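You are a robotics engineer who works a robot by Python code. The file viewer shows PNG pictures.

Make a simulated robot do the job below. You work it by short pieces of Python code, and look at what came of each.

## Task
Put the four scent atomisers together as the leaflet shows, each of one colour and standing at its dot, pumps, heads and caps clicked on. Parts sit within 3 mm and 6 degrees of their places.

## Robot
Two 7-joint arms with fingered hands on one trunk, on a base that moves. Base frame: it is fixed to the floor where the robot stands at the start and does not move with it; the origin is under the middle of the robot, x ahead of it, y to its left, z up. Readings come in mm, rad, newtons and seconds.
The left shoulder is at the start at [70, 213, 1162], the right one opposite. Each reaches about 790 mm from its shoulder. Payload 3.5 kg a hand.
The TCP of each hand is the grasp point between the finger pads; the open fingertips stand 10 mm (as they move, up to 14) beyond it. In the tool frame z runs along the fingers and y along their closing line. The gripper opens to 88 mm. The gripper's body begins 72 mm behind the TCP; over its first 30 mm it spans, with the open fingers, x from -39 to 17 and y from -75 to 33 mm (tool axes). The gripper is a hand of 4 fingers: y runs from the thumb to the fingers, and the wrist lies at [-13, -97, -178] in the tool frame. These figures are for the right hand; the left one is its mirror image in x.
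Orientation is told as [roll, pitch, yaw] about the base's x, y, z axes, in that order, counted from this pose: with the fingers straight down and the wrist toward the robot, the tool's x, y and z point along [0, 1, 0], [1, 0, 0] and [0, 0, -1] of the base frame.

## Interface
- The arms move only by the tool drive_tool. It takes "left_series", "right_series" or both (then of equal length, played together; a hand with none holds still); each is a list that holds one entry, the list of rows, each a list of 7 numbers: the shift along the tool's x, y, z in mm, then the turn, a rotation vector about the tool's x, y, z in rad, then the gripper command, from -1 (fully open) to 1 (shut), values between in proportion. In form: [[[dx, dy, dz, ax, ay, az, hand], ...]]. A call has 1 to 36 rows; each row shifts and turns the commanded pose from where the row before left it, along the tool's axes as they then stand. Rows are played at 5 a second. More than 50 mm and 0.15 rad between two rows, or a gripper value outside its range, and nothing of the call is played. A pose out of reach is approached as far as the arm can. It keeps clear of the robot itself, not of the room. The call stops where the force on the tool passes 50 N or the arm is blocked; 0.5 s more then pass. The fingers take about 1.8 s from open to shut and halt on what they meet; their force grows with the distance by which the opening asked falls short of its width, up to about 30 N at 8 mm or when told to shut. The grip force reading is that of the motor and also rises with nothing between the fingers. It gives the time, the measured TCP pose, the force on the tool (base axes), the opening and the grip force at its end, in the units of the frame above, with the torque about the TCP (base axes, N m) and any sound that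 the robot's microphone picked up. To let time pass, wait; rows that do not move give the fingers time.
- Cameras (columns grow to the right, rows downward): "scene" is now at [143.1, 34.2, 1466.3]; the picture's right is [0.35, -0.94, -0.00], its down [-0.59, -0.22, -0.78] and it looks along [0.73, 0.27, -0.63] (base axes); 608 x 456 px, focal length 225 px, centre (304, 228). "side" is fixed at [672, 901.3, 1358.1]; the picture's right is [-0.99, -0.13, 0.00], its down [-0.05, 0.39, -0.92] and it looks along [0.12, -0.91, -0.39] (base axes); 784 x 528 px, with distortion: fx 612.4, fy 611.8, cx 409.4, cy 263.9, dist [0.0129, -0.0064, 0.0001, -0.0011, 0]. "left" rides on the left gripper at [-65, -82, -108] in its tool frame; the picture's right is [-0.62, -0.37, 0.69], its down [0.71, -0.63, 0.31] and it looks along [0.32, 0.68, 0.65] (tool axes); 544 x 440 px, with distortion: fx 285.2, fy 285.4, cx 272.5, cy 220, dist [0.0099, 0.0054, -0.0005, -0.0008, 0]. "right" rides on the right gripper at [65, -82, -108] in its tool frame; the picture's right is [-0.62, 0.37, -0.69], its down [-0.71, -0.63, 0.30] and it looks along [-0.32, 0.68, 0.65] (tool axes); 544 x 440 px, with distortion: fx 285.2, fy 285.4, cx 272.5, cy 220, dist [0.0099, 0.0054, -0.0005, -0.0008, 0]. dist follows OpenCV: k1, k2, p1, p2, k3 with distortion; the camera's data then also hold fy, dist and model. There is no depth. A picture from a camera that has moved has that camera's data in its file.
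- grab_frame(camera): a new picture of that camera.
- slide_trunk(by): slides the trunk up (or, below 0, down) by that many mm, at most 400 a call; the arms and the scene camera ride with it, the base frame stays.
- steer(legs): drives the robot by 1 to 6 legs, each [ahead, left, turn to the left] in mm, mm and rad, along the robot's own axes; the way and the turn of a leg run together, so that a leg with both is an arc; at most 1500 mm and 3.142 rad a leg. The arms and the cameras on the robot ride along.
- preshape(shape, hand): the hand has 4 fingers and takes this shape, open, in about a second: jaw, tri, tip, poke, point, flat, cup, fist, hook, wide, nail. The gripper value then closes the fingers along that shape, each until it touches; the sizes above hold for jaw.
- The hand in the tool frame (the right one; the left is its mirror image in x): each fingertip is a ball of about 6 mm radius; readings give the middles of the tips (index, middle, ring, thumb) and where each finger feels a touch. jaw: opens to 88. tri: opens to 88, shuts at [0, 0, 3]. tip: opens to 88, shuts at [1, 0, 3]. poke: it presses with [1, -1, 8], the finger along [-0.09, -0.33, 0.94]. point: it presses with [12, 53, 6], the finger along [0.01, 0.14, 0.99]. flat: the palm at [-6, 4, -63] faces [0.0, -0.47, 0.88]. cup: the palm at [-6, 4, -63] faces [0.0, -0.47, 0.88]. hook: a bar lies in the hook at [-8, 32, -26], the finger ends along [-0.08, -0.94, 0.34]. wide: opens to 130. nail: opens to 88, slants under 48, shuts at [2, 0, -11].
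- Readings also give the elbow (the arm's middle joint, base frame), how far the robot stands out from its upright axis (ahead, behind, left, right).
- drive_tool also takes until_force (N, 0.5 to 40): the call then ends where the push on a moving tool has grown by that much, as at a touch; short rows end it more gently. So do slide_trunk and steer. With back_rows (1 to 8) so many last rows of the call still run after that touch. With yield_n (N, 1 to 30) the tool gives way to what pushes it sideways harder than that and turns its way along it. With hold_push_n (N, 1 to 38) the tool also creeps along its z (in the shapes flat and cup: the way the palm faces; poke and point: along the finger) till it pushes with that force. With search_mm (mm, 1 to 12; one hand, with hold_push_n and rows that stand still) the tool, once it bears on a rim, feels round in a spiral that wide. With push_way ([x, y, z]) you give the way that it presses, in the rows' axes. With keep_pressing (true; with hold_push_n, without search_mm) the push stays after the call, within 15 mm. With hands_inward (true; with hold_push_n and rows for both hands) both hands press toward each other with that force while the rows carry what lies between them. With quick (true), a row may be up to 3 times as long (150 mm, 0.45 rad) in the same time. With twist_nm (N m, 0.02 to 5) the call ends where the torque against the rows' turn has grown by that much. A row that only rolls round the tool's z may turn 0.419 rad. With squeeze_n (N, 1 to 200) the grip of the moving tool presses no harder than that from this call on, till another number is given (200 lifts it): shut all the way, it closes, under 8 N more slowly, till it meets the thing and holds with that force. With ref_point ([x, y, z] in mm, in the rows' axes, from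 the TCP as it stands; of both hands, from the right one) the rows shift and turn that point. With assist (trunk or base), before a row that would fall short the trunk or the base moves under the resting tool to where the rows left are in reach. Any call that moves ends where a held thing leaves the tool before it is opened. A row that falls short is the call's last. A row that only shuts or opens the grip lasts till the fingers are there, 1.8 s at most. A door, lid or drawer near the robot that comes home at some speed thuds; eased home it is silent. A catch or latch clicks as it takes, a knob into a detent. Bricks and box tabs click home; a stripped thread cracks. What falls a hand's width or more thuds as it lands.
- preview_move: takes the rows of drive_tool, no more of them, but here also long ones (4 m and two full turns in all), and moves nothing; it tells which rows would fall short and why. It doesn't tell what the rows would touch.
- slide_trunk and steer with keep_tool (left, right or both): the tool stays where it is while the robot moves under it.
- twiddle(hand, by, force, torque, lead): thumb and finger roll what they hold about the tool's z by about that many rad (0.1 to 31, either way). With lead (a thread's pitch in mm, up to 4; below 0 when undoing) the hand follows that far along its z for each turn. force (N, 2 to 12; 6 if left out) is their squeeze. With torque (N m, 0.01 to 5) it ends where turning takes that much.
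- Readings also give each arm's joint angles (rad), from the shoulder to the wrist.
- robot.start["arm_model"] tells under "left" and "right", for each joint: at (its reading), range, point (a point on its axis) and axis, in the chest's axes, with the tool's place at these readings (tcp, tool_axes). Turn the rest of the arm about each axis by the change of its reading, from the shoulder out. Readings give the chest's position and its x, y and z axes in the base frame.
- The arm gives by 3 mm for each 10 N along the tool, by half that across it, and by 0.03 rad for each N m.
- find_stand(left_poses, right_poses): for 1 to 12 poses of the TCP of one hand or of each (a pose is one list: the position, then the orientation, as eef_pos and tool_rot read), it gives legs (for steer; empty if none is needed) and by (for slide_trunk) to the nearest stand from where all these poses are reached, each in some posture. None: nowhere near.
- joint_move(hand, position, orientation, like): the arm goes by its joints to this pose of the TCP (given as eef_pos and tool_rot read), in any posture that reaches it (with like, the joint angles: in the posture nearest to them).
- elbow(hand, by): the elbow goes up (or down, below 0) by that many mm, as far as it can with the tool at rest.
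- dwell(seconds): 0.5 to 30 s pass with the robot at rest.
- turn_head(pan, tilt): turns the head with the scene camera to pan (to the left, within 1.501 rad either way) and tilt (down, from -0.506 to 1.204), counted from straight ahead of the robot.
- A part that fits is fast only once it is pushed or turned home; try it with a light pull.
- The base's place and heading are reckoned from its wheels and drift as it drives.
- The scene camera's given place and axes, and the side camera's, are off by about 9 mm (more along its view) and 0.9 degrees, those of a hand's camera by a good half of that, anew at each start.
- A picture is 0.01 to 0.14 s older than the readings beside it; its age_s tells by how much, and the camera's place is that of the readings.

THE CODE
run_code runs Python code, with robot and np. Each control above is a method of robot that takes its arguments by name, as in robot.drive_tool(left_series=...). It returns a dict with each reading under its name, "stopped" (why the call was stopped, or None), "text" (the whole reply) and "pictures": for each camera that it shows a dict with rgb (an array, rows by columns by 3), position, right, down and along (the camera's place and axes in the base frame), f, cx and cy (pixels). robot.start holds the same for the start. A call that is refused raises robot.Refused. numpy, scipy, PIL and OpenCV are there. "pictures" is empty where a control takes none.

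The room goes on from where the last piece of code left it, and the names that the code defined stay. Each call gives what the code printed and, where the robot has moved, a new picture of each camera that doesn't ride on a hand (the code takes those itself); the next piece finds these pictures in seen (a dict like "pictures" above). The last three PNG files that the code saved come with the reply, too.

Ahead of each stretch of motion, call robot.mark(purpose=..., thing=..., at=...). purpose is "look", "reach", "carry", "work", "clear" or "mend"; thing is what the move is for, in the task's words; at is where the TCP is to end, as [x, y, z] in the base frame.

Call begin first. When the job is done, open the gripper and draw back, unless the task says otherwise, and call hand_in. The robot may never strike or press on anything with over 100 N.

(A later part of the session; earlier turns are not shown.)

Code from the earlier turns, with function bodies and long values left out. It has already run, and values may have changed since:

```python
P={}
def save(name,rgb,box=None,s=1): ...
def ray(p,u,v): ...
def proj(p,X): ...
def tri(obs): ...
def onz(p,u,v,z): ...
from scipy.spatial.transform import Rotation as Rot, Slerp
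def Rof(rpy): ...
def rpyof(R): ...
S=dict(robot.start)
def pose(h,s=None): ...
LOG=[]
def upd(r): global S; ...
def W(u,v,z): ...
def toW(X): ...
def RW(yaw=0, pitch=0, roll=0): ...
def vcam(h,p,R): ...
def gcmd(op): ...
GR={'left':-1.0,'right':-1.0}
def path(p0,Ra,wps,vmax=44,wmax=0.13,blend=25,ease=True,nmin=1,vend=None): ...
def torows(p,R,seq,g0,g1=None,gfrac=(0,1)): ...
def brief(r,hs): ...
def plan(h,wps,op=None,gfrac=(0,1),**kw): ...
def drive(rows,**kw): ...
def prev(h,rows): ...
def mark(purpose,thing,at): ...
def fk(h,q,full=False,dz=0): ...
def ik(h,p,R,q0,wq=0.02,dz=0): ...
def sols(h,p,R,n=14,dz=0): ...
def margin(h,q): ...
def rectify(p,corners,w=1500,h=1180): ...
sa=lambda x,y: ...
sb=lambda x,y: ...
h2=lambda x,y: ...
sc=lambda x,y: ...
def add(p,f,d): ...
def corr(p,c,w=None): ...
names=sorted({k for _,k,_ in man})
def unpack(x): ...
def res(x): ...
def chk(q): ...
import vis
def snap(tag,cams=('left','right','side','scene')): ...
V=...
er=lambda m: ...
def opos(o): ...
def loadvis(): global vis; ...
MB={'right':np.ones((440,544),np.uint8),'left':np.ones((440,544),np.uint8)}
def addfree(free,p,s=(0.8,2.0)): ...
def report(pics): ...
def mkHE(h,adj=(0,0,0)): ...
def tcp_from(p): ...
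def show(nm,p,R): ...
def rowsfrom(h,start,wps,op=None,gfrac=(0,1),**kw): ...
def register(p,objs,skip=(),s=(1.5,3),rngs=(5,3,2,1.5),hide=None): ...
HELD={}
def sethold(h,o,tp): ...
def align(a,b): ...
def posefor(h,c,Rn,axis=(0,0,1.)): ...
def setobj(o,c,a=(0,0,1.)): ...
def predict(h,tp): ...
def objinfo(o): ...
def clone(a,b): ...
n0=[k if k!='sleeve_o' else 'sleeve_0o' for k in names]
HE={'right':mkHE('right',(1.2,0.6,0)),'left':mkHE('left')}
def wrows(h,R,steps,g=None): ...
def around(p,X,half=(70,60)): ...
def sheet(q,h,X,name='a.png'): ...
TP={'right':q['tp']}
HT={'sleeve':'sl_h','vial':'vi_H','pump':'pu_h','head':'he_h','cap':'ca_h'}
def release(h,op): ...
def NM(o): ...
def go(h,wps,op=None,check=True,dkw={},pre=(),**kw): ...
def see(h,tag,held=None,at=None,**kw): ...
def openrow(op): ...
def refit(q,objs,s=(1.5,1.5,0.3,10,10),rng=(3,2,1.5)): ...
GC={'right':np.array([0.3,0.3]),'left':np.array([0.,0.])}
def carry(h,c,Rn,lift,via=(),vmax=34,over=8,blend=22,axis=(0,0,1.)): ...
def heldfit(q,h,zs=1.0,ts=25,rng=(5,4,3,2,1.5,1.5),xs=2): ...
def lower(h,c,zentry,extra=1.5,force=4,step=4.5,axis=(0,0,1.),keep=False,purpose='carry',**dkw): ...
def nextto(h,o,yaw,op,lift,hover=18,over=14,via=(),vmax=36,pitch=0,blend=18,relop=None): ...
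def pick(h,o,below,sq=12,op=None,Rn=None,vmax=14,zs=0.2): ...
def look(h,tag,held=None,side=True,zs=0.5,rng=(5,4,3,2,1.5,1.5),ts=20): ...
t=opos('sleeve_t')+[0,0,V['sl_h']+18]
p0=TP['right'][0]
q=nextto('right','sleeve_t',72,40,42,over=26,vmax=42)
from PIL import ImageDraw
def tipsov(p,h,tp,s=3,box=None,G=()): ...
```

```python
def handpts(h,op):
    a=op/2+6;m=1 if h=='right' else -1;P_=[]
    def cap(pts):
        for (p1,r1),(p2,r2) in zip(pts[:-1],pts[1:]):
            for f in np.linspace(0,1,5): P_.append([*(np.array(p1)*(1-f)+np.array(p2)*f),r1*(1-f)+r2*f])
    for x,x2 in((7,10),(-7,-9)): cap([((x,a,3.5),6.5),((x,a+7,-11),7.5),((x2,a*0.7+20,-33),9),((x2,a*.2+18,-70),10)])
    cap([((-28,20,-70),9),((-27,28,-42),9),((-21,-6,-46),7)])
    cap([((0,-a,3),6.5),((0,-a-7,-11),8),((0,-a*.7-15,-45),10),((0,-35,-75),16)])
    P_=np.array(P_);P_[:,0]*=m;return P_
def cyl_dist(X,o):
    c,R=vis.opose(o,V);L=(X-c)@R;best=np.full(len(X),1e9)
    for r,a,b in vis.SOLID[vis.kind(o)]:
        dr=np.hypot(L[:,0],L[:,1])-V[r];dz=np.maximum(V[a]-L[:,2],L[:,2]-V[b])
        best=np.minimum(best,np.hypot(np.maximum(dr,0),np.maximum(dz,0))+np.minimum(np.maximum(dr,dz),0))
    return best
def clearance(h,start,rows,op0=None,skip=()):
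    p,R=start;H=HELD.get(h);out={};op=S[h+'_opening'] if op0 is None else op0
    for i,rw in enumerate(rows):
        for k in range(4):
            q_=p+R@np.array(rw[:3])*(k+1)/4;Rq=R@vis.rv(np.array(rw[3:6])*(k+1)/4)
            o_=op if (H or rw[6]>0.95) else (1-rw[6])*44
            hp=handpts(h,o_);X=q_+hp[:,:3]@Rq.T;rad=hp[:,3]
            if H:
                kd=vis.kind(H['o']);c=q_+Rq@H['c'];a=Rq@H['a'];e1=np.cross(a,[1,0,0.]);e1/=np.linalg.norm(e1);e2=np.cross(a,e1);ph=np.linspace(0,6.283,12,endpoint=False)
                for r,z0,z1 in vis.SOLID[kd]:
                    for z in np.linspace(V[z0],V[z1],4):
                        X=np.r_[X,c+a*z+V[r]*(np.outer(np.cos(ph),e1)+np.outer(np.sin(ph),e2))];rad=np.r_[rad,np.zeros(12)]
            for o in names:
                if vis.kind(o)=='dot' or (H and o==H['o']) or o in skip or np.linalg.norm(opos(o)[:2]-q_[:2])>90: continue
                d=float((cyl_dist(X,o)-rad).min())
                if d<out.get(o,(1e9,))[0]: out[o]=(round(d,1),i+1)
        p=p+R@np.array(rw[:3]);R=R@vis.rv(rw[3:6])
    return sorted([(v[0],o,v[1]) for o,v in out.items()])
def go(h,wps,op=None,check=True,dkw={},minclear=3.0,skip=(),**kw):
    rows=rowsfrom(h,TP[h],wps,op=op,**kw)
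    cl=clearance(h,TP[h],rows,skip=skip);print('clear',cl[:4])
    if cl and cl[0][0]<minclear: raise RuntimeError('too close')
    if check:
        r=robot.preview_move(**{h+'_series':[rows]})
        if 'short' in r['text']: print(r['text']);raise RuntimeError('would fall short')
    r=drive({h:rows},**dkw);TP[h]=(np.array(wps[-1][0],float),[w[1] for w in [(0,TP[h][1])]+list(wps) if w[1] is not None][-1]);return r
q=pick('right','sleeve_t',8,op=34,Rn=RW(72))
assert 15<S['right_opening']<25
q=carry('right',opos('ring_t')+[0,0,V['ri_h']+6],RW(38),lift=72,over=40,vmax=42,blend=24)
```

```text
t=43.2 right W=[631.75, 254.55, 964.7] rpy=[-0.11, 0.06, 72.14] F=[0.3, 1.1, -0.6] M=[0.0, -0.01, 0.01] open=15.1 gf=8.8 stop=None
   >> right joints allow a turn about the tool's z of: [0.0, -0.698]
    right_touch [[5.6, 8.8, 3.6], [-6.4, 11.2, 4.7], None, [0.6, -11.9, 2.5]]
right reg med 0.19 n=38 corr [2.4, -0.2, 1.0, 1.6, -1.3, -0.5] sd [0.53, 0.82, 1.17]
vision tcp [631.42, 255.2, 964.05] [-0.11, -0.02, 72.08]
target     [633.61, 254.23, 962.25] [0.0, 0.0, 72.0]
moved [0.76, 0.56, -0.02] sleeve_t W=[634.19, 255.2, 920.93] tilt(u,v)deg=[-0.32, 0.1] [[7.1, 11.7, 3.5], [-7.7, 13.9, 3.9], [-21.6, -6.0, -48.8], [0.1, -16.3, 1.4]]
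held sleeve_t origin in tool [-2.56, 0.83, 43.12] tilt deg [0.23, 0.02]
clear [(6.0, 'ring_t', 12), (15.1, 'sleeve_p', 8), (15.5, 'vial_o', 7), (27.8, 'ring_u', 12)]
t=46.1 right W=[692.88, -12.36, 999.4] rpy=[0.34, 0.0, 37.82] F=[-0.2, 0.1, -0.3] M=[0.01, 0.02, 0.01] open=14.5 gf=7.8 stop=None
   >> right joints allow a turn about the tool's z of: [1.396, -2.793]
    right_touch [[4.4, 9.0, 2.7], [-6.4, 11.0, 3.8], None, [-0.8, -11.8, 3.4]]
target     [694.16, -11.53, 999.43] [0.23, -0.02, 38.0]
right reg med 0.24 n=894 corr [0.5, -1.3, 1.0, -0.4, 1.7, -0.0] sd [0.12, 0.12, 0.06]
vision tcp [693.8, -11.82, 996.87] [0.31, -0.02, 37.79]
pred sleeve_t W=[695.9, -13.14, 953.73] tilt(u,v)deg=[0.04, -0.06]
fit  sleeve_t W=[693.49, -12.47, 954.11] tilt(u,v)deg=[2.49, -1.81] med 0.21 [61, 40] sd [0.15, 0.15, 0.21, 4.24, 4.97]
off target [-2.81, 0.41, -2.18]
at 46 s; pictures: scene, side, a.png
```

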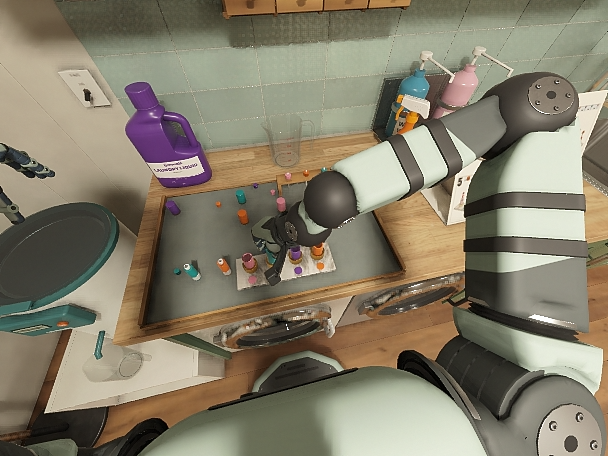

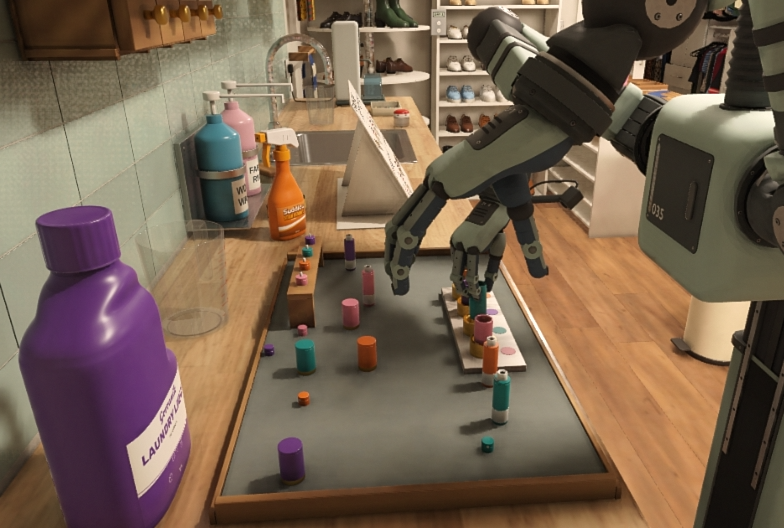

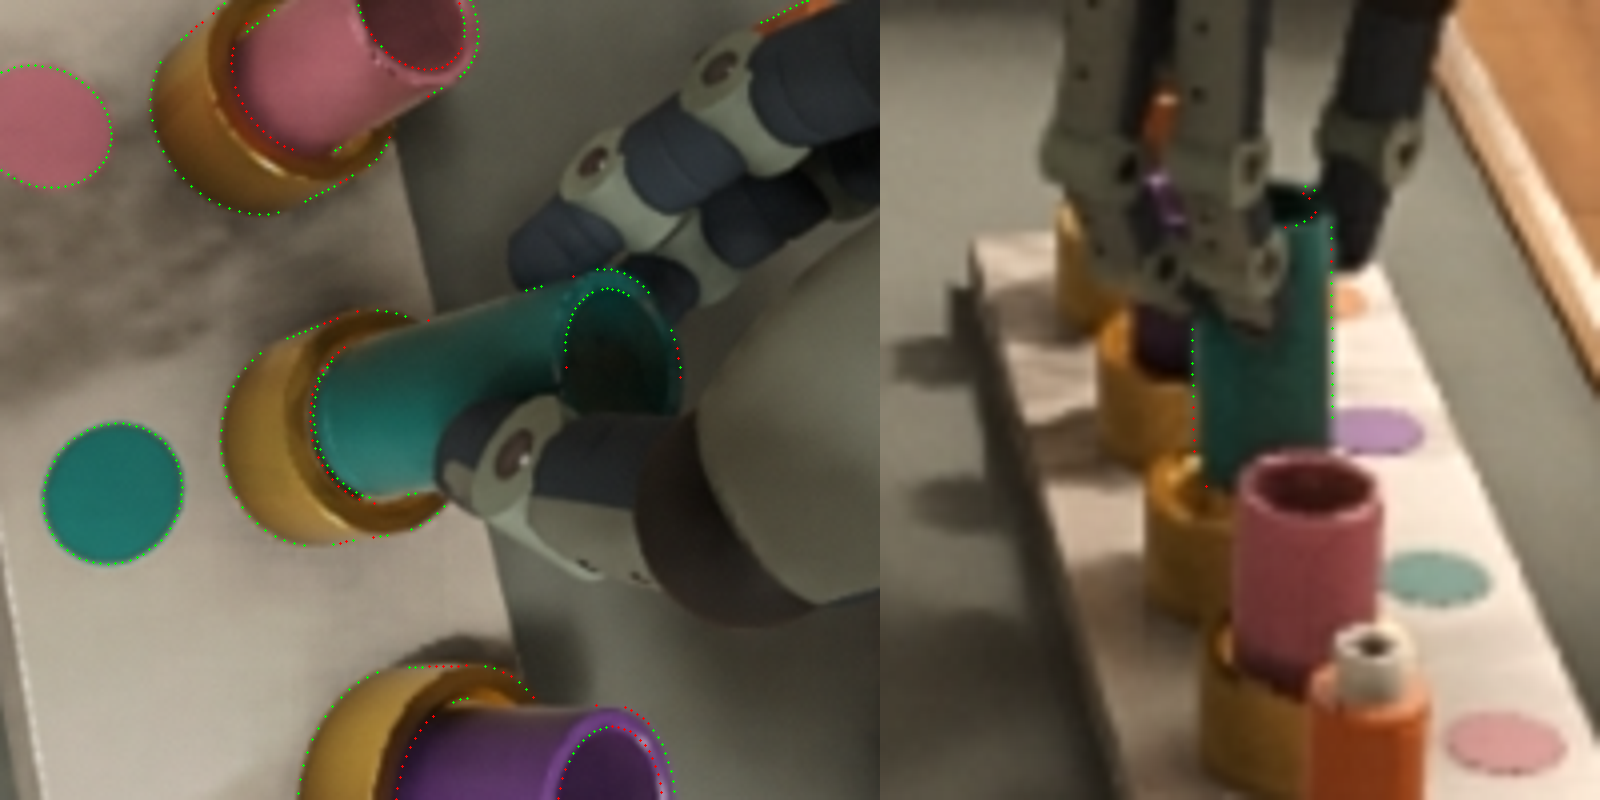

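```python
def lower(h,c,zentry,extra=1.5,force=4,step=4.5,axis=(0,0,1.),keep=False,purpose='carry',**dkw):
    o=HELD[h]['o']
    if not keep: sethold(h,o,TP[h])
    ax=np.array(axis,float);c=np.array(c,float);ce=c+ax*(zentry-c[2])
    t1,Rt=posefor(h,ce,TP[h][1],ax);t2,_=posefor(h,c-ax*extra,TP[h][1],ax)
    mark(purpose,NM(o),t2+ax*extra)
    n=max(1,int(np.ceil(np.linalg.norm(t2-t1)/step)));p0=TP[h][0]
    a=t1.copy();a[2]=(p0[2]+t1[2])/2
    seq=[(a,Rt),((a+t1)/2,Rt),(t1,Rt)]+[(t1+(t2-t1)*(i+1)/n,Rt) for i in range(n)]
    r=drive({h:torows(*TP[h],seq,GR[h])},until_force=force,**dkw);TP[h]=(t2,Rt);return r
lower('right',opos('ring_t'),opos('ring_t')[2]+V['ri_h']+2)
q=see('right','in_ring_t','sleeve_t',zs=1,at=opos('ring_t')+[0,0,30])
dz=opos('sleeve_t')[2]-V['zplate'];print('height over floor',dz)
```

```text
held sleeve_t origin in tool [-0.55, -0.66, 42.76] tilt deg [-2.65, 0.88]
t=48.4 right W=[691.83, -12.02, 974.6] rpy=[-2.75, -1.09, 37.82] F=[0.7, 1.3, 1.0] M=[0.0, -0.06, 0.01] open=15.3 gf=8.3 stop=None
   >> right joints allow a turn about the tool's z of: [1.222, -2.618]
    right_touch [[4.5, 9.2, 3.1], [-7.4, 10.5, 4.0], None, [-1.7, -10.9, 2.3]]
right reg med 0.23 n=870 corr [1.2, -0.9, 1.5, 0.6, 0.7, 0.8] sd [0.11, 0.1, 0.05]
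vision tcp [693.36, -11.76, 973.62] [-2.63, -1.1, 37.86]
pred sleeve_t W=[695.02, -13.65, 930.93] tilt(u,v)deg=[-0.16, -0.15]
fit  sleeve_t W=[696.07, -14.39, 931.62] tilt(u,v)deg=[-0.97, 0.44] med 0.31 [35, 8] sd [0.63, 0.76, 0.37, 16.16, 13.34]
height over floor 0.5992984623593429
at 48 s; pictures: scene, side, a.png
```

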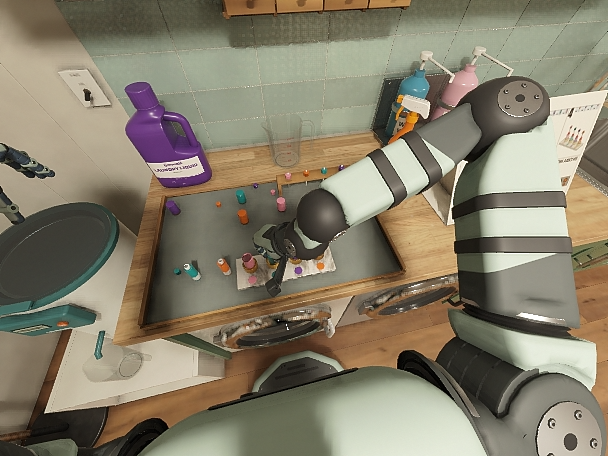

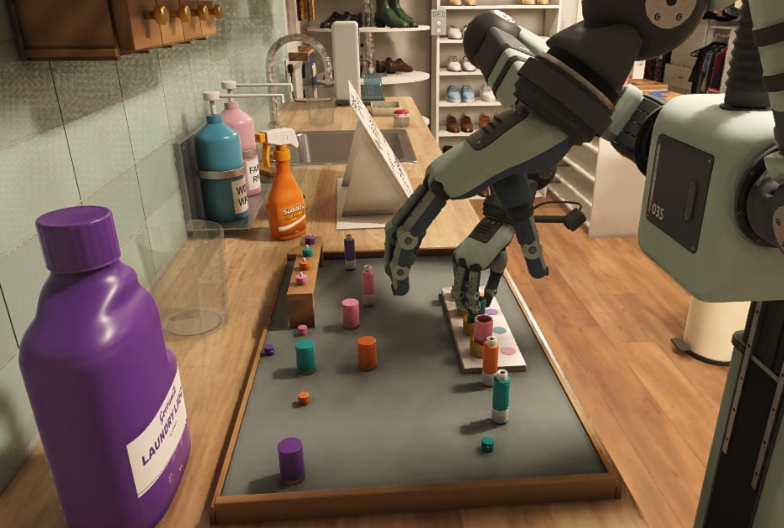

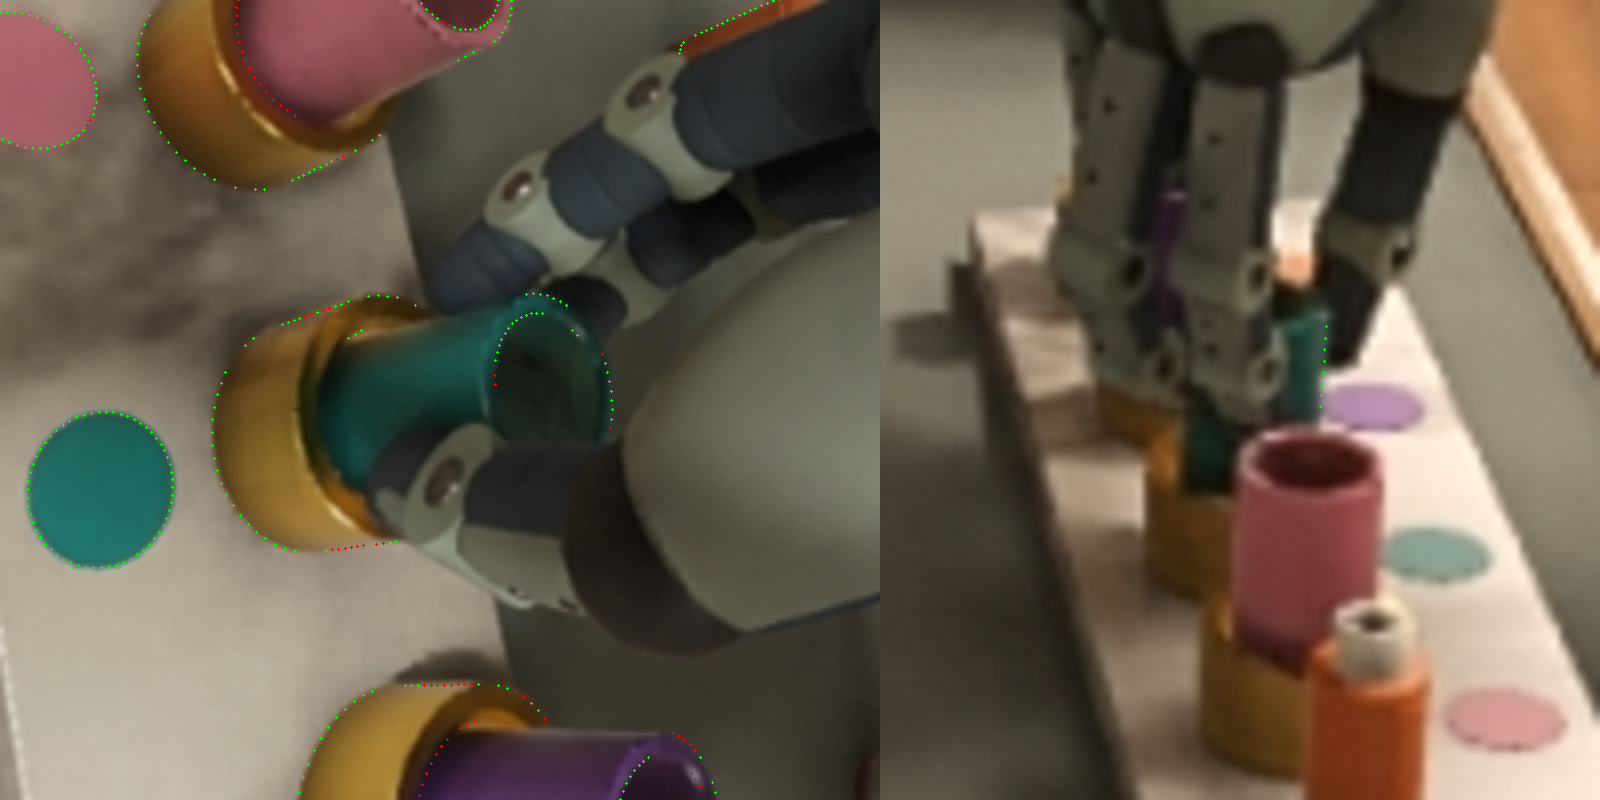

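```python
good=[p for p in LOG if p['cam']=='right' and (p['id'],0) in V and p['tag'] not in('start','stand','hov_sleeve_t','grip_sleeve_t')]
Cm=np.array([[V[(p['id'],i)] for i in range(6)] for p in good]);print(Cm.mean(0),Cm.std(0))
def readcorr(p):
    """per-picture correction that would make the picture agree with the TCP reading"""
    h=p['cam'];t,R=pose(h,p['S']);pos=t+R@HE[h][0];Ac=R@HE[h][1];p0,A0_=vis.base(p)
    return np.r_[A0_.T@(pos-p0),Rot.from_matrix(A0_.T@Ac).as_rotvec()*1e3]-np.array([V[(h,i)] for i in range(6)])
D=Cm-np.array([readcorr(p) for p in good]);print(D.mean(0),D.std(0))
PRI={'right':(Cm.mean(0),D.mean(0)),'left':(np.zeros(6),np.zeros(6))}
def addfree(free,p,s=None):
    if p['cam'] in MB:
        a,b=PRI[p['cam']];m=0.5*a+0.5*(readcorr(p)+b);s=(0.8,1.5) if p['cam']=='right' else (2.,4.)
    else: m=np.zeros(6);s=s or (0.8,2)
    for i in range(6):
        free[(p['id'],i)]=(float(m[i]),s[i//3]);V.setdefault((p['id'],i),float(m[i]))
setobj('sleeve_t',opos('ring_t'))
def nextto(h,o,yaw,op,lift,hover=18,over=14,via=(),vmax=36,pitch=0,blend=18,relop=None,minclear=3):
    skip=()
    if HELD.get(h): skip=(HELD[h]['o'],);release(h,relop or op);HELD[h]=None
    t=opos(o)+[0,0,V[HT[vis.kind(o)]]+hover];mark('reach',NM(o),t);p0=TP[h][0]
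    Rn=RW(yaw,pitch)
    go(h,[(p0+[0,0,lift],None),*via,(t+[0,0,over],Rn),(t,None)],vmax=vmax,blend=blend,op=op,gfrac=(0.3,0.9),minclear=minclear)
    q=see(h,'hov_'+o);show('target    ',t,Rn);return q
q=nextto('right','vial_o',25,36,40,hover=14,over=14,relop=38,minclear=2)
refit(q,['sleeve_t','sleeve_p','vial_o'],s=(1,1,0.1,3,3));sheet(q,'right',opos('vial_o')+[0,0,40],'b.png')
```

```text
[ 0.4 -0.3  0.4 -0.1  0.7  0.6] [0.8 0.9 0.8 0.8 0.9 0.8]
[-0.7  0.   0.6  0.2  0.3  0.8] [0.7 0.8 0.9 1.4 1.3 0.9]
t=49.9 right W=[693.52, -11.79, 974.0] rpy=[-2.75, -1.03, 37.93] F=[-0.4, 0.4, -0.1] M=[-0.01, 0.05, 0.02] open=38.0 gf=0.0 stop=None
   >> right joints allow a turn about the tool's z of: [1.222, -2.618]
clear [(5.4, 'sleeve_t', 1), (14.9, 'vial_o', 7), (15.6, 'sleeve_p', 1), (18.2, 'ring_t', 1)]
t=51.7 right W=[698.36, 100.91, 1000.0] rpy=[0.06, 0.29, 24.81] F=[-0.8, 0.6, 0.7] M=[0.02, -0.01, 0.02] open=36.1 gf=0.0 stop=None
   >> right joints allow a turn about the tool's z of: [0.349, -2.443]
right reg med 0.21 n=610 corr [1.6, 0.5, 0.9, 0.8, -0.4, 1.8] sd [0.12, 0.12, 0.07]
vision tcp [698.86, 102.33, 998.83] [0.15, 0.28, 24.81]
target     [699.26, 101.64, 998.92] [0.0, 0.0, 25.0]
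refit sleeve_t W=[696.83, -13.16, 931.02] tilt(u,v)deg=[0.01, -0.0] [4, 2]
refit sleeve_p W=[696.85, 42.81, 931.02] tilt(u,v)deg=[-0.03, 0.09] [86, 9]
refit vial_o W=[699.28, 101.81, 920.93] tilt(u,v)deg=[-0.01, 0.0] [84, 59]
at 52 s; pictures: scene, side, b.png
```

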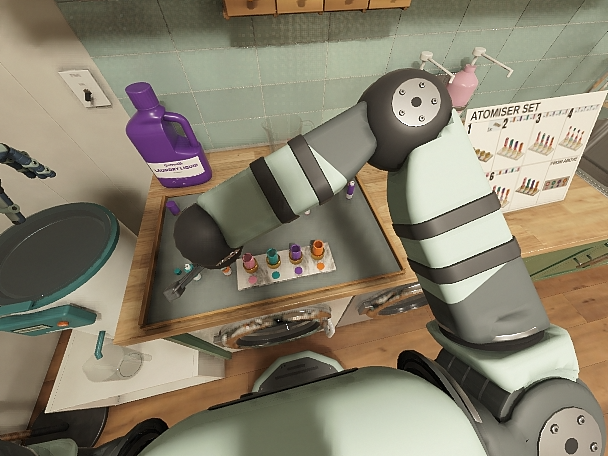

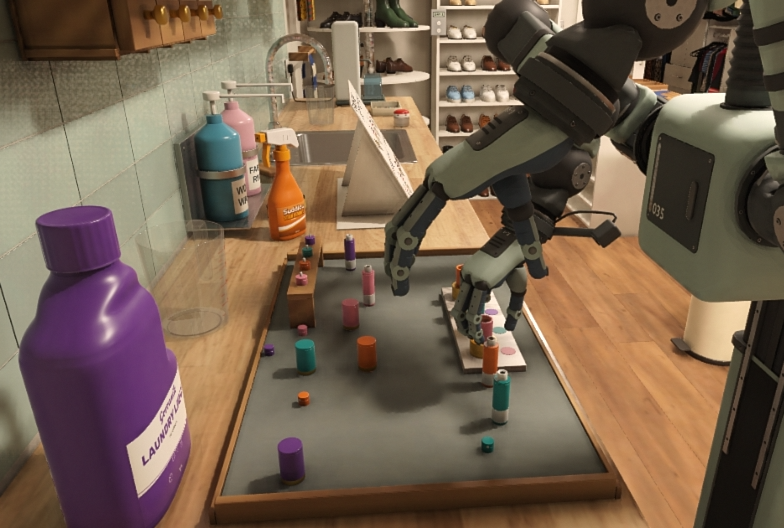

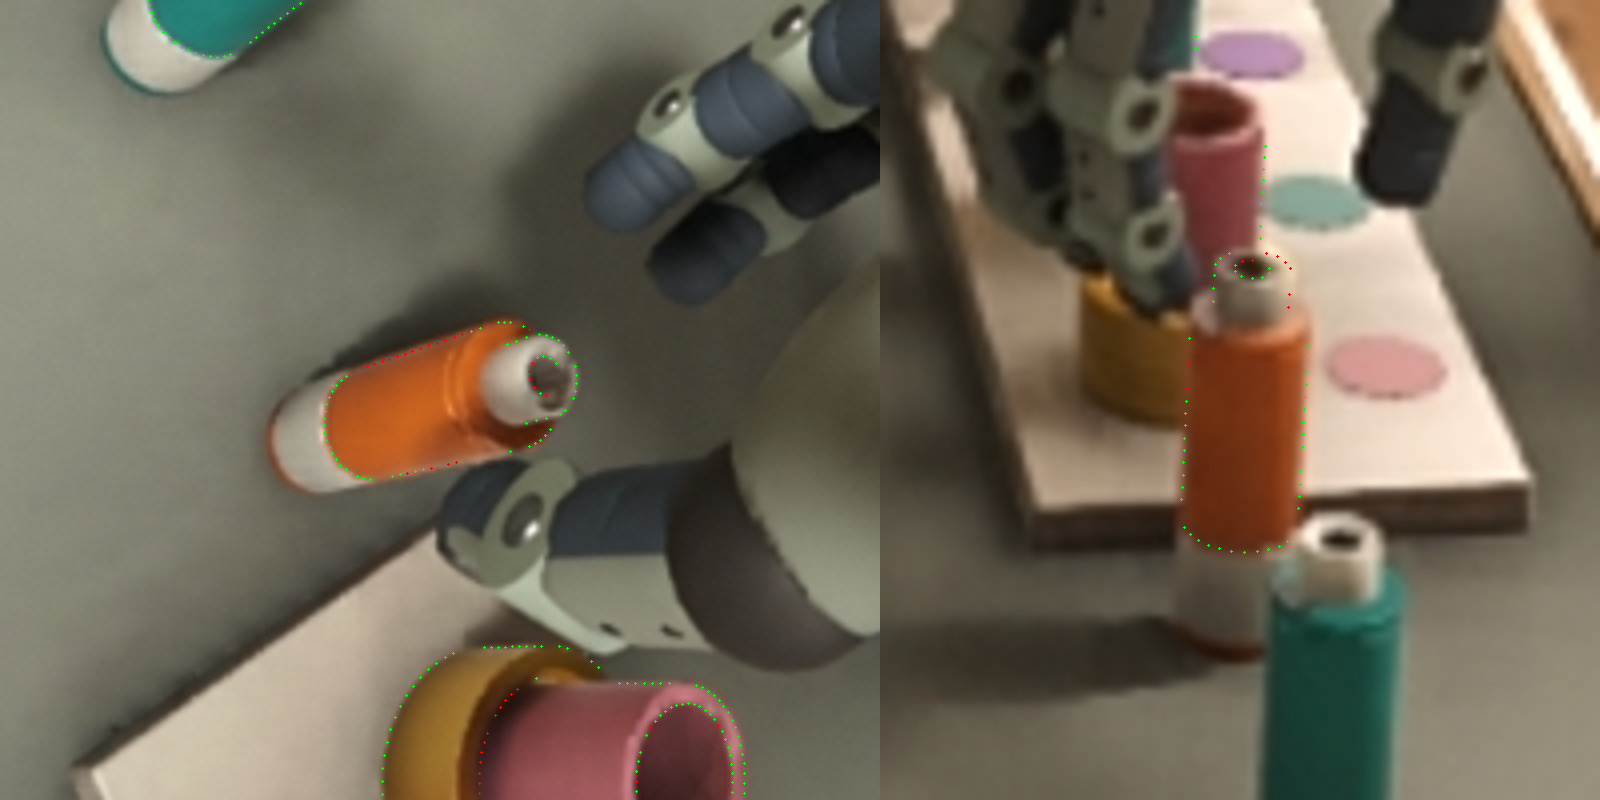

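```python
s=open('vis.py').read()
s=s.replace("('c','ri_r','zero','ri_h'),('n','ri_ri','ri_h','ri_h')]","('c','ri_r','zero','ri_h')]")
s=s.replace("('o','vi_ri','vi_H','vi_H')]","('o','vi_ri','vi_H','vi_H'),('b','vi_rw','vi_b','vi_w')]")
s=s.replace("k=rel>da+.1;out.append((rn,a,b,ph[k],np.ones(k.sum()),0))\n","k=rel>da+.1\n                if ty!='b': out.append((rn,a,b,ph[k],np.ones(k.sum()),0))\n")
s=s.replace("in('vi_rn','pu_rs','pu_rt')","in('vi_rn','vi_rw','pu_rs','pu_rt')").replace("&(c[:,2]>0.35)","&(c[:,2]>0.3)")
s=s.replace("'t':(172,22,0.4)","'t':(165,38,0.25)").replace("'u':(283,28,0.3)","'u':(283,32,0.22)")
open('vis.py','w').write(s);loadvis();V['vi_rw']=8.9
fr={k:(V[k],0.5) for k in('vi_r','vi_rw','vi_b','vi_w','vi_h','vi_H','vi_rn','vi_ri')}
for o_ in('vial_o','vial_t'):
    for i in(0,1): fr[(o_,i)]=(V[(o_,i)],0.5)
addfree(fr,q['right'])
G,sd,med=vis.fit(V,[(q['right'],names,names),(P['side'],['vial_o','vial_t','vial_p','vial_u'],n0)],fr,rngs=(2,1.5,1.5))
print({k:round(V[k],2) for k in fr if isinstance(k,str)},objinfo('vial_o'));TP['right']=tcp_from(q['right']);show('tcp',*TP['right'])
def descend(h,o,below,op=None,Rn=None,vmax=14):
    c,Ro=vis.opose(o,V);Rn=TP[h][1] if Rn is None else Rn
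    t=c+Ro[:,2]*(V[HT[vis.kind(o)]]-below)-Rn[:,:2]@GC[h]
    mark('reach',NM(o),t)
    p0=TP[h][0];mid=np.r_[t[:2],p0[2]-min(6,(p0[2]-t[2])/3)]
    drive({h:rowsfrom(h,TP[h],[(mid,Rn),(t,None)],op=op,vmax=vmax,blend=4,nmin=3)});TP[h]=(t,Rn)
    q=see(h,'pre_'+o);e=TP[h][1].T@(t-TP[h][0]);print('left to go (tool)',np.round(e,2).tolist());return q,e
def grip(h,o,sq=12,fix=None,zs=0.2):
    c=opos(o);rows=[[0,0,0,0,0,0,1.0],[0,0,0,0,0,0,1.0]]
    if fix is not None: rows=[[*map(float,fix),0,0,0,GR[h]],[0,0,0,0,0,0,GR[h]]]+rows
    drive({h:rows},squeeze_n=sq);HELD[h]=None
    q=snap('grip_'+o,(h,'side'));q['G']=register(q[h],names,[o]);TP[h]=q['tp']=tcp_from(q[h]);show('vision tcp',*TP[h])
    fr={(o,i):(V.get((o,i),0.),(1.5,1.5,zs,20,20)[i]) for i in range(5)}
    G2,sd,med=vis.fit(V,[(q[h],[o],names),(q['side'],[o],names)],fr,rngs=(4,3,2,1.5));q['G']+=G2
    print('moved',np.round(toW(opos(o)-c),2).tolist(),objinfo(o),S[h+'_fingertips']);sethold(h,o,TP[h])
    return q
def take(h,o,below,op,Rn,sq=12,tol=(0.9,1.5,1.6),**kw):
    q,e=descend(h,o,below,op,Rn)
    q=grip(h,o,sq,e if (np.abs(e)>tol).any() else None,**kw);sheet(q,h,TP[h][0]-[0,0,15],'b.png');return q
q=take('right','vial_o',11,30,RW(25))
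```

```text
{'vi_r': 8.94, 'vi_rw': 9.08, 'vi_b': 3.81, 'vi_w': 20.11, 'vi_h': 56.62, 'vi_H': 63.85, 'vi_rn': 5.65, 'vi_ri': 2.83} vial_o W=[699.34, 101.85, 920.93] tilt(u,v)deg=[-0.01, 0.0]
tcp [698.78, 102.41, 998.91] [0.13, 0.3, 24.79]
t=52.7 right W=[698.61, 100.65, 973.4] rpy=[-0.29, 0.06, 25.32] F=[-0.6, 0.1, 0.3] M=[-0.02, 0.0, 0.02] open=29.5 gf=0.1 stop=None
   >> right joints allow a turn about the tool's z of: [0.349, -2.443]
right reg med 0.20 n=614 corr [0.6, -0.7, 0.4, 1.1, 0.8, 1.1] sd [0.11, 0.1, 0.06]
vision tcp [699.43, 100.99, 972.79] [-0.2, -0.04, 25.35]
left to go (tool) [0.52, -0.02, -0.99]
t=54.2 right W=[698.76, 100.41, 973.6] rpy=[-0.29, 0.06, 25.32] F=[0.1, 0.0, 0.5] M=[0.01, 0.02, 0.02] open=10.1 gf=12.0 stop=None
   >> right joints allow a turn about the tool's z of: [0.349, -2.443]
    right_touch [[5.2, 7.0, 3.4], [-5.6, 7.3, 3.0], None, [0.9, -8.6, 3.2]]
right reg med 0.18 n=510 corr [0.5, -0.8, 0.3, 1.2, 0.7, 1.1] sd [0.11, 0.11, 0.06]
vision tcp [699.49, 100.83, 973.04] [-0.21, -0.06, 25.35]
moved [-0.07, -1.68, 0.11] vial_o W=[699.27, 100.17, 921.05] tilt(u,v)deg=[0.04, 1.15] [[7.0, 10.7, 4.3], [-7.1, 9.0, 2.8], [-20.8, -5.6, -48.8], [1.2, -13.2, 2.2]]
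held vial_o origin in tool [-0.31, -0.53, 51.99] tilt deg [0.81, 0.58]
at 54 s; pictures: scene, side, b.png
```

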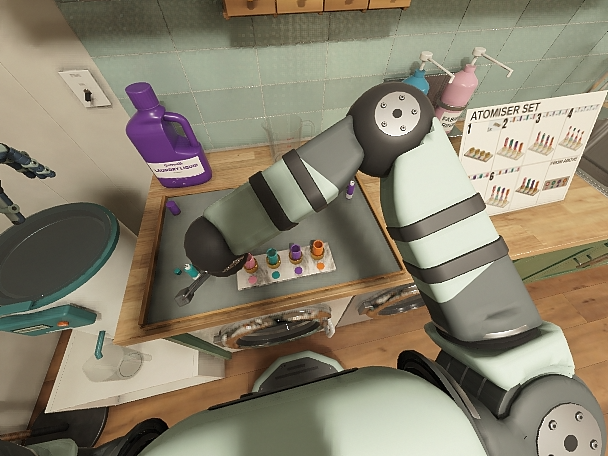

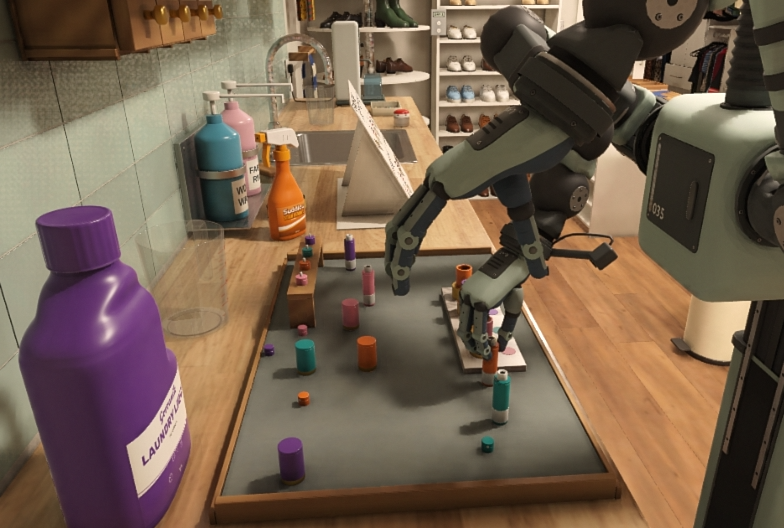

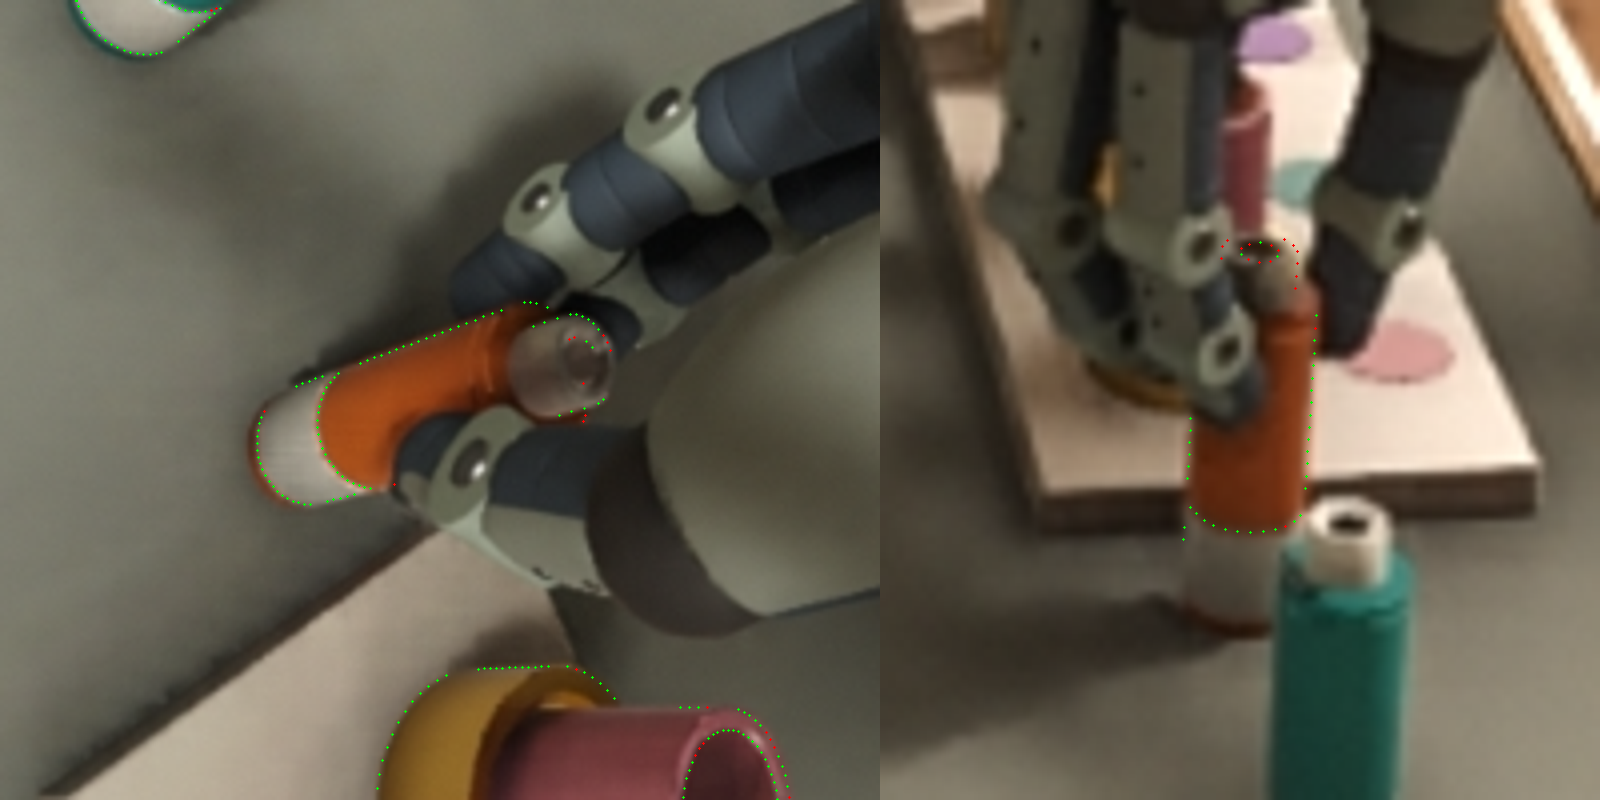

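```python
def top(o):
    c,R=vis.opose(o,V);return c+R[:,2]*V[HT[vis.kind(o)]]
q=carry('right',top('sleeve_o')+[0,0,6],RW(48),lift=78,over=12,vmax=40,blend=18)
refit(q,['sleeve_o','sleeve_u','sleeve_t'],s=(1,1,0.1,3,3));heldfit(q,'right',0.5,20)
print('off',toW(opos('vial_o')-top('sleeve_o')));sheet(q,'right',top('sleeve_o')+[0,0,10])
```

```text
clear [(6.0, 'sleeve_o', 10), (18.1, 'sleeve_u', 8), (18.3, 'sleeve_t', 6), (18.4, 'sleeve_p', 5)]
t=57.4 right W=[694.24, -126.26, 1039.9] rpy=[0.86, -0.69, 47.61] F=[-0.3, 0.9, 0.4] M=[0.02, 0.0, -0.02] open=9.3 gf=11.8 stop=None
   >> right joints allow a turn about the tool's z of: [4.189, -2.618]
    right_touch [[4.8, 7.5, 2.9], [-5.4, 6.9, 2.4], None, [0.0, -8.7, 2.0]]
target     [695.59, -124.97, 1038.33] [0.81, -0.58, 48.0]
right reg med 0.16 n=938 corr [0.5, -0.4, 1.8, 0.2, -0.7, 1.6] sd [0.15, 0.12, 0.08]
vision tcp [695.1, -125.75, 1038.84] [0.92, -0.64, 47.56]
pred vial_o W=[694.75, -125.36, 986.85] tilt(u,v)deg=[0.04, -0.11]
fit  vial_o W=[695.12, -126.78, 987.55] tilt(u,v)deg=[-0.24, 1.6] med 0.18 [128, 61] sd [0.12, 0.1, 0.16, 2.45, 3.16]
off target [-0.15, -2.09, 1.22]
refit sleeve_o W=[695.15, -124.49, 931.03] tilt(u,v)deg=[-0.12, -0.19] [61, 52]
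refit sleeve_u W=[695.78, -69.34, 931.02] tilt(u,v)deg=[-0.04, -0.06] [77, 22]
refit sleeve_t W=[696.76, -13.03, 931.03] tilt(u,v)deg=[-0.06, 0.01] [89, 43]
fit  vial_o W=[695.07, -126.76, 987.45] tilt(u,v)deg=[-0.29, 1.59] med 0.16 [127, 60] sd [0.12, 0.1, 0.16, 2.46, 3.18]
off [ 0.  -2.1  7.1]
at 57 s; pictures: scene, side, a.png
```

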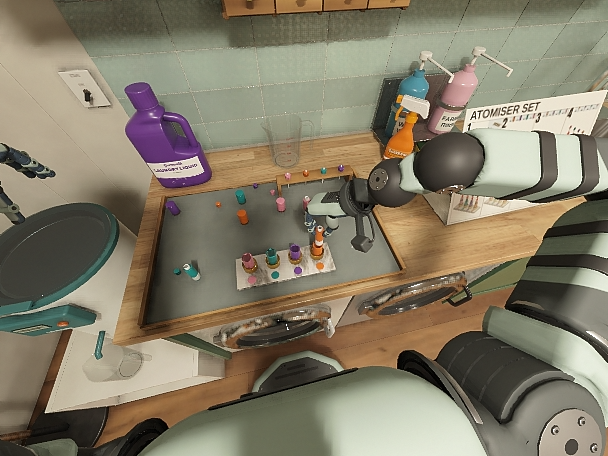

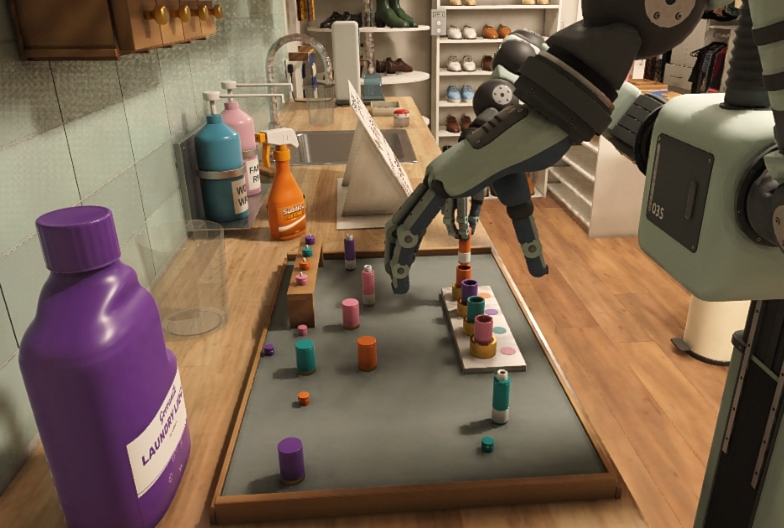

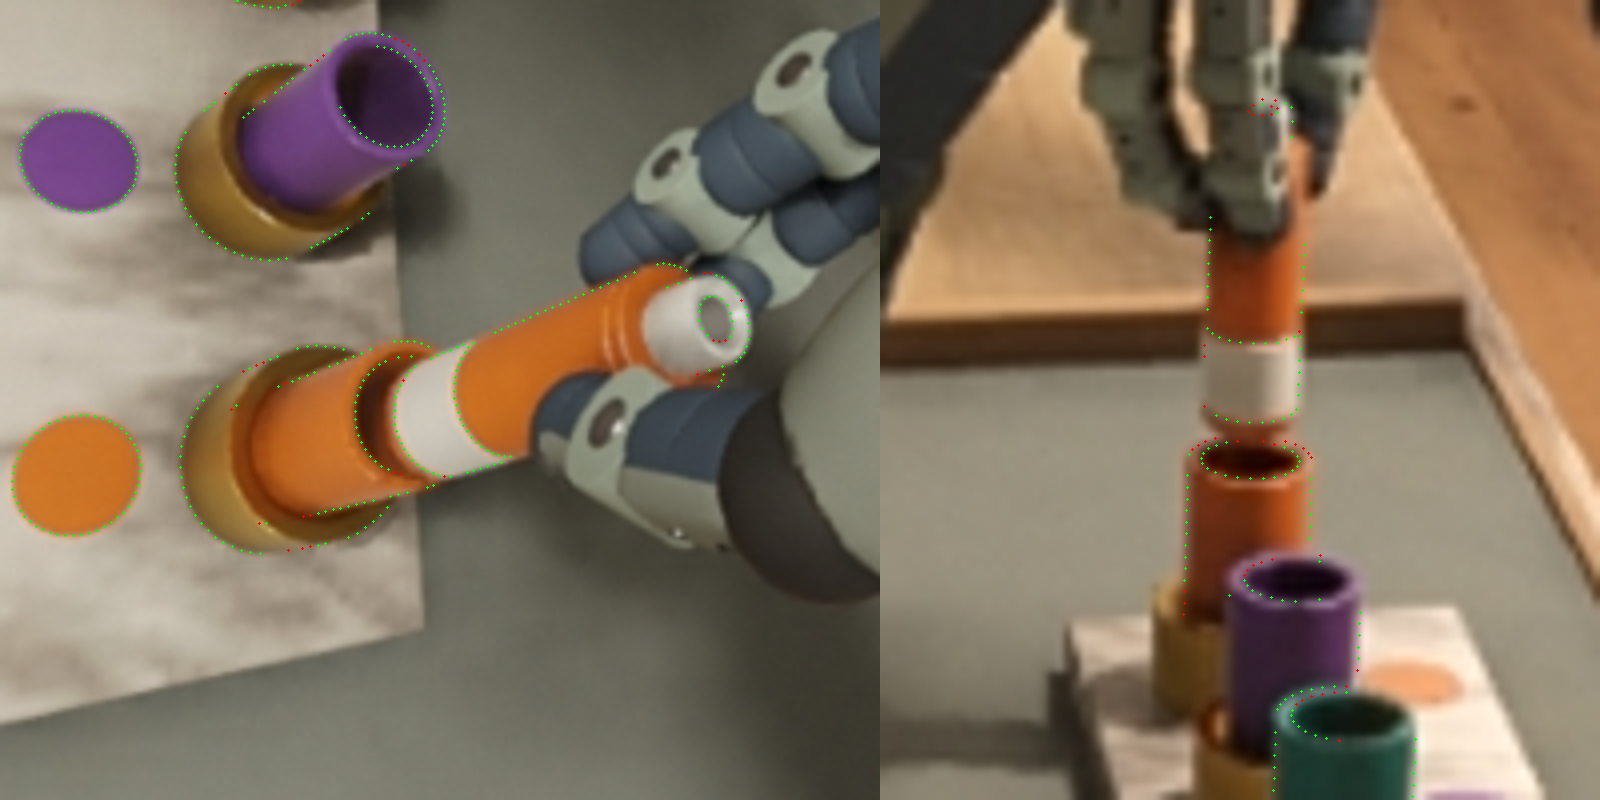

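```python
def approach(h,c,axis=(0,0,1.),tgt=None,n=2,**kw):
    o=HELD[h]['o'];sethold(h,o,TP[h]);t1,Rt=posefor(h,c,TP[h][1],axis);mark('carry',NM(o),t1);p0=TP[h][0]
    a=t1.copy();a[2]=(p0[2]+t1[2])/2
    drive({h:torows(*TP[h],[(a,Rt),(t1,Rt)],GR[h])});TP[h]=(t1,Rt)
    q=see(h,'app_'+o,o,at=np.array(c)+[0,0,8],**kw);print('off target',np.round(toW(opos(o)-c),2).tolist());return q
q=approach('right',top('sleeve_o')+[0,0,2.5])
```

```text
held vial_o origin in tool [-1.53, -1.34, 51.22] tilt deg [2.18, 1.66]
t=58.1 right W=[695.13, -125.94, 1034.5] rpy=[2.12, -1.6, 47.56] F=[0.7, 0.4, -0.4] M=[0.0, -0.02, -0.02] open=9.3 gf=12.3 stop=None
   >> right joints allow a turn about the tool's z of: [4.189, -2.793]
    right_touch [[4.5, 7.4, 3.2], [-5.5, 7.0, 3.7], None, [-0.2, -9.6, 2.6]]
right reg med 0.15 n=947 corr [0.2, 0.3, 0.3, 0.3, 1.4, -0.1] sd [0.14, 0.11, 0.08]
vision tcp [695.21, -125.44, 1033.66] [2.1, -1.74, 47.56]
pred vial_o W=[695.09, -125.04, 982.4] tilt(u,v)deg=[-0.12, -0.0]
fit  vial_o W=[695.05, -125.09, 982.6] tilt(u,v)deg=[-0.3, -0.01] med 0.19 [127, 59] sd [0.12, 0.1, 0.17, 2.41, 3.1]
off target [0.0, -0.44, -0.23]
at 58 s; pictures: scene, side, a.png
```

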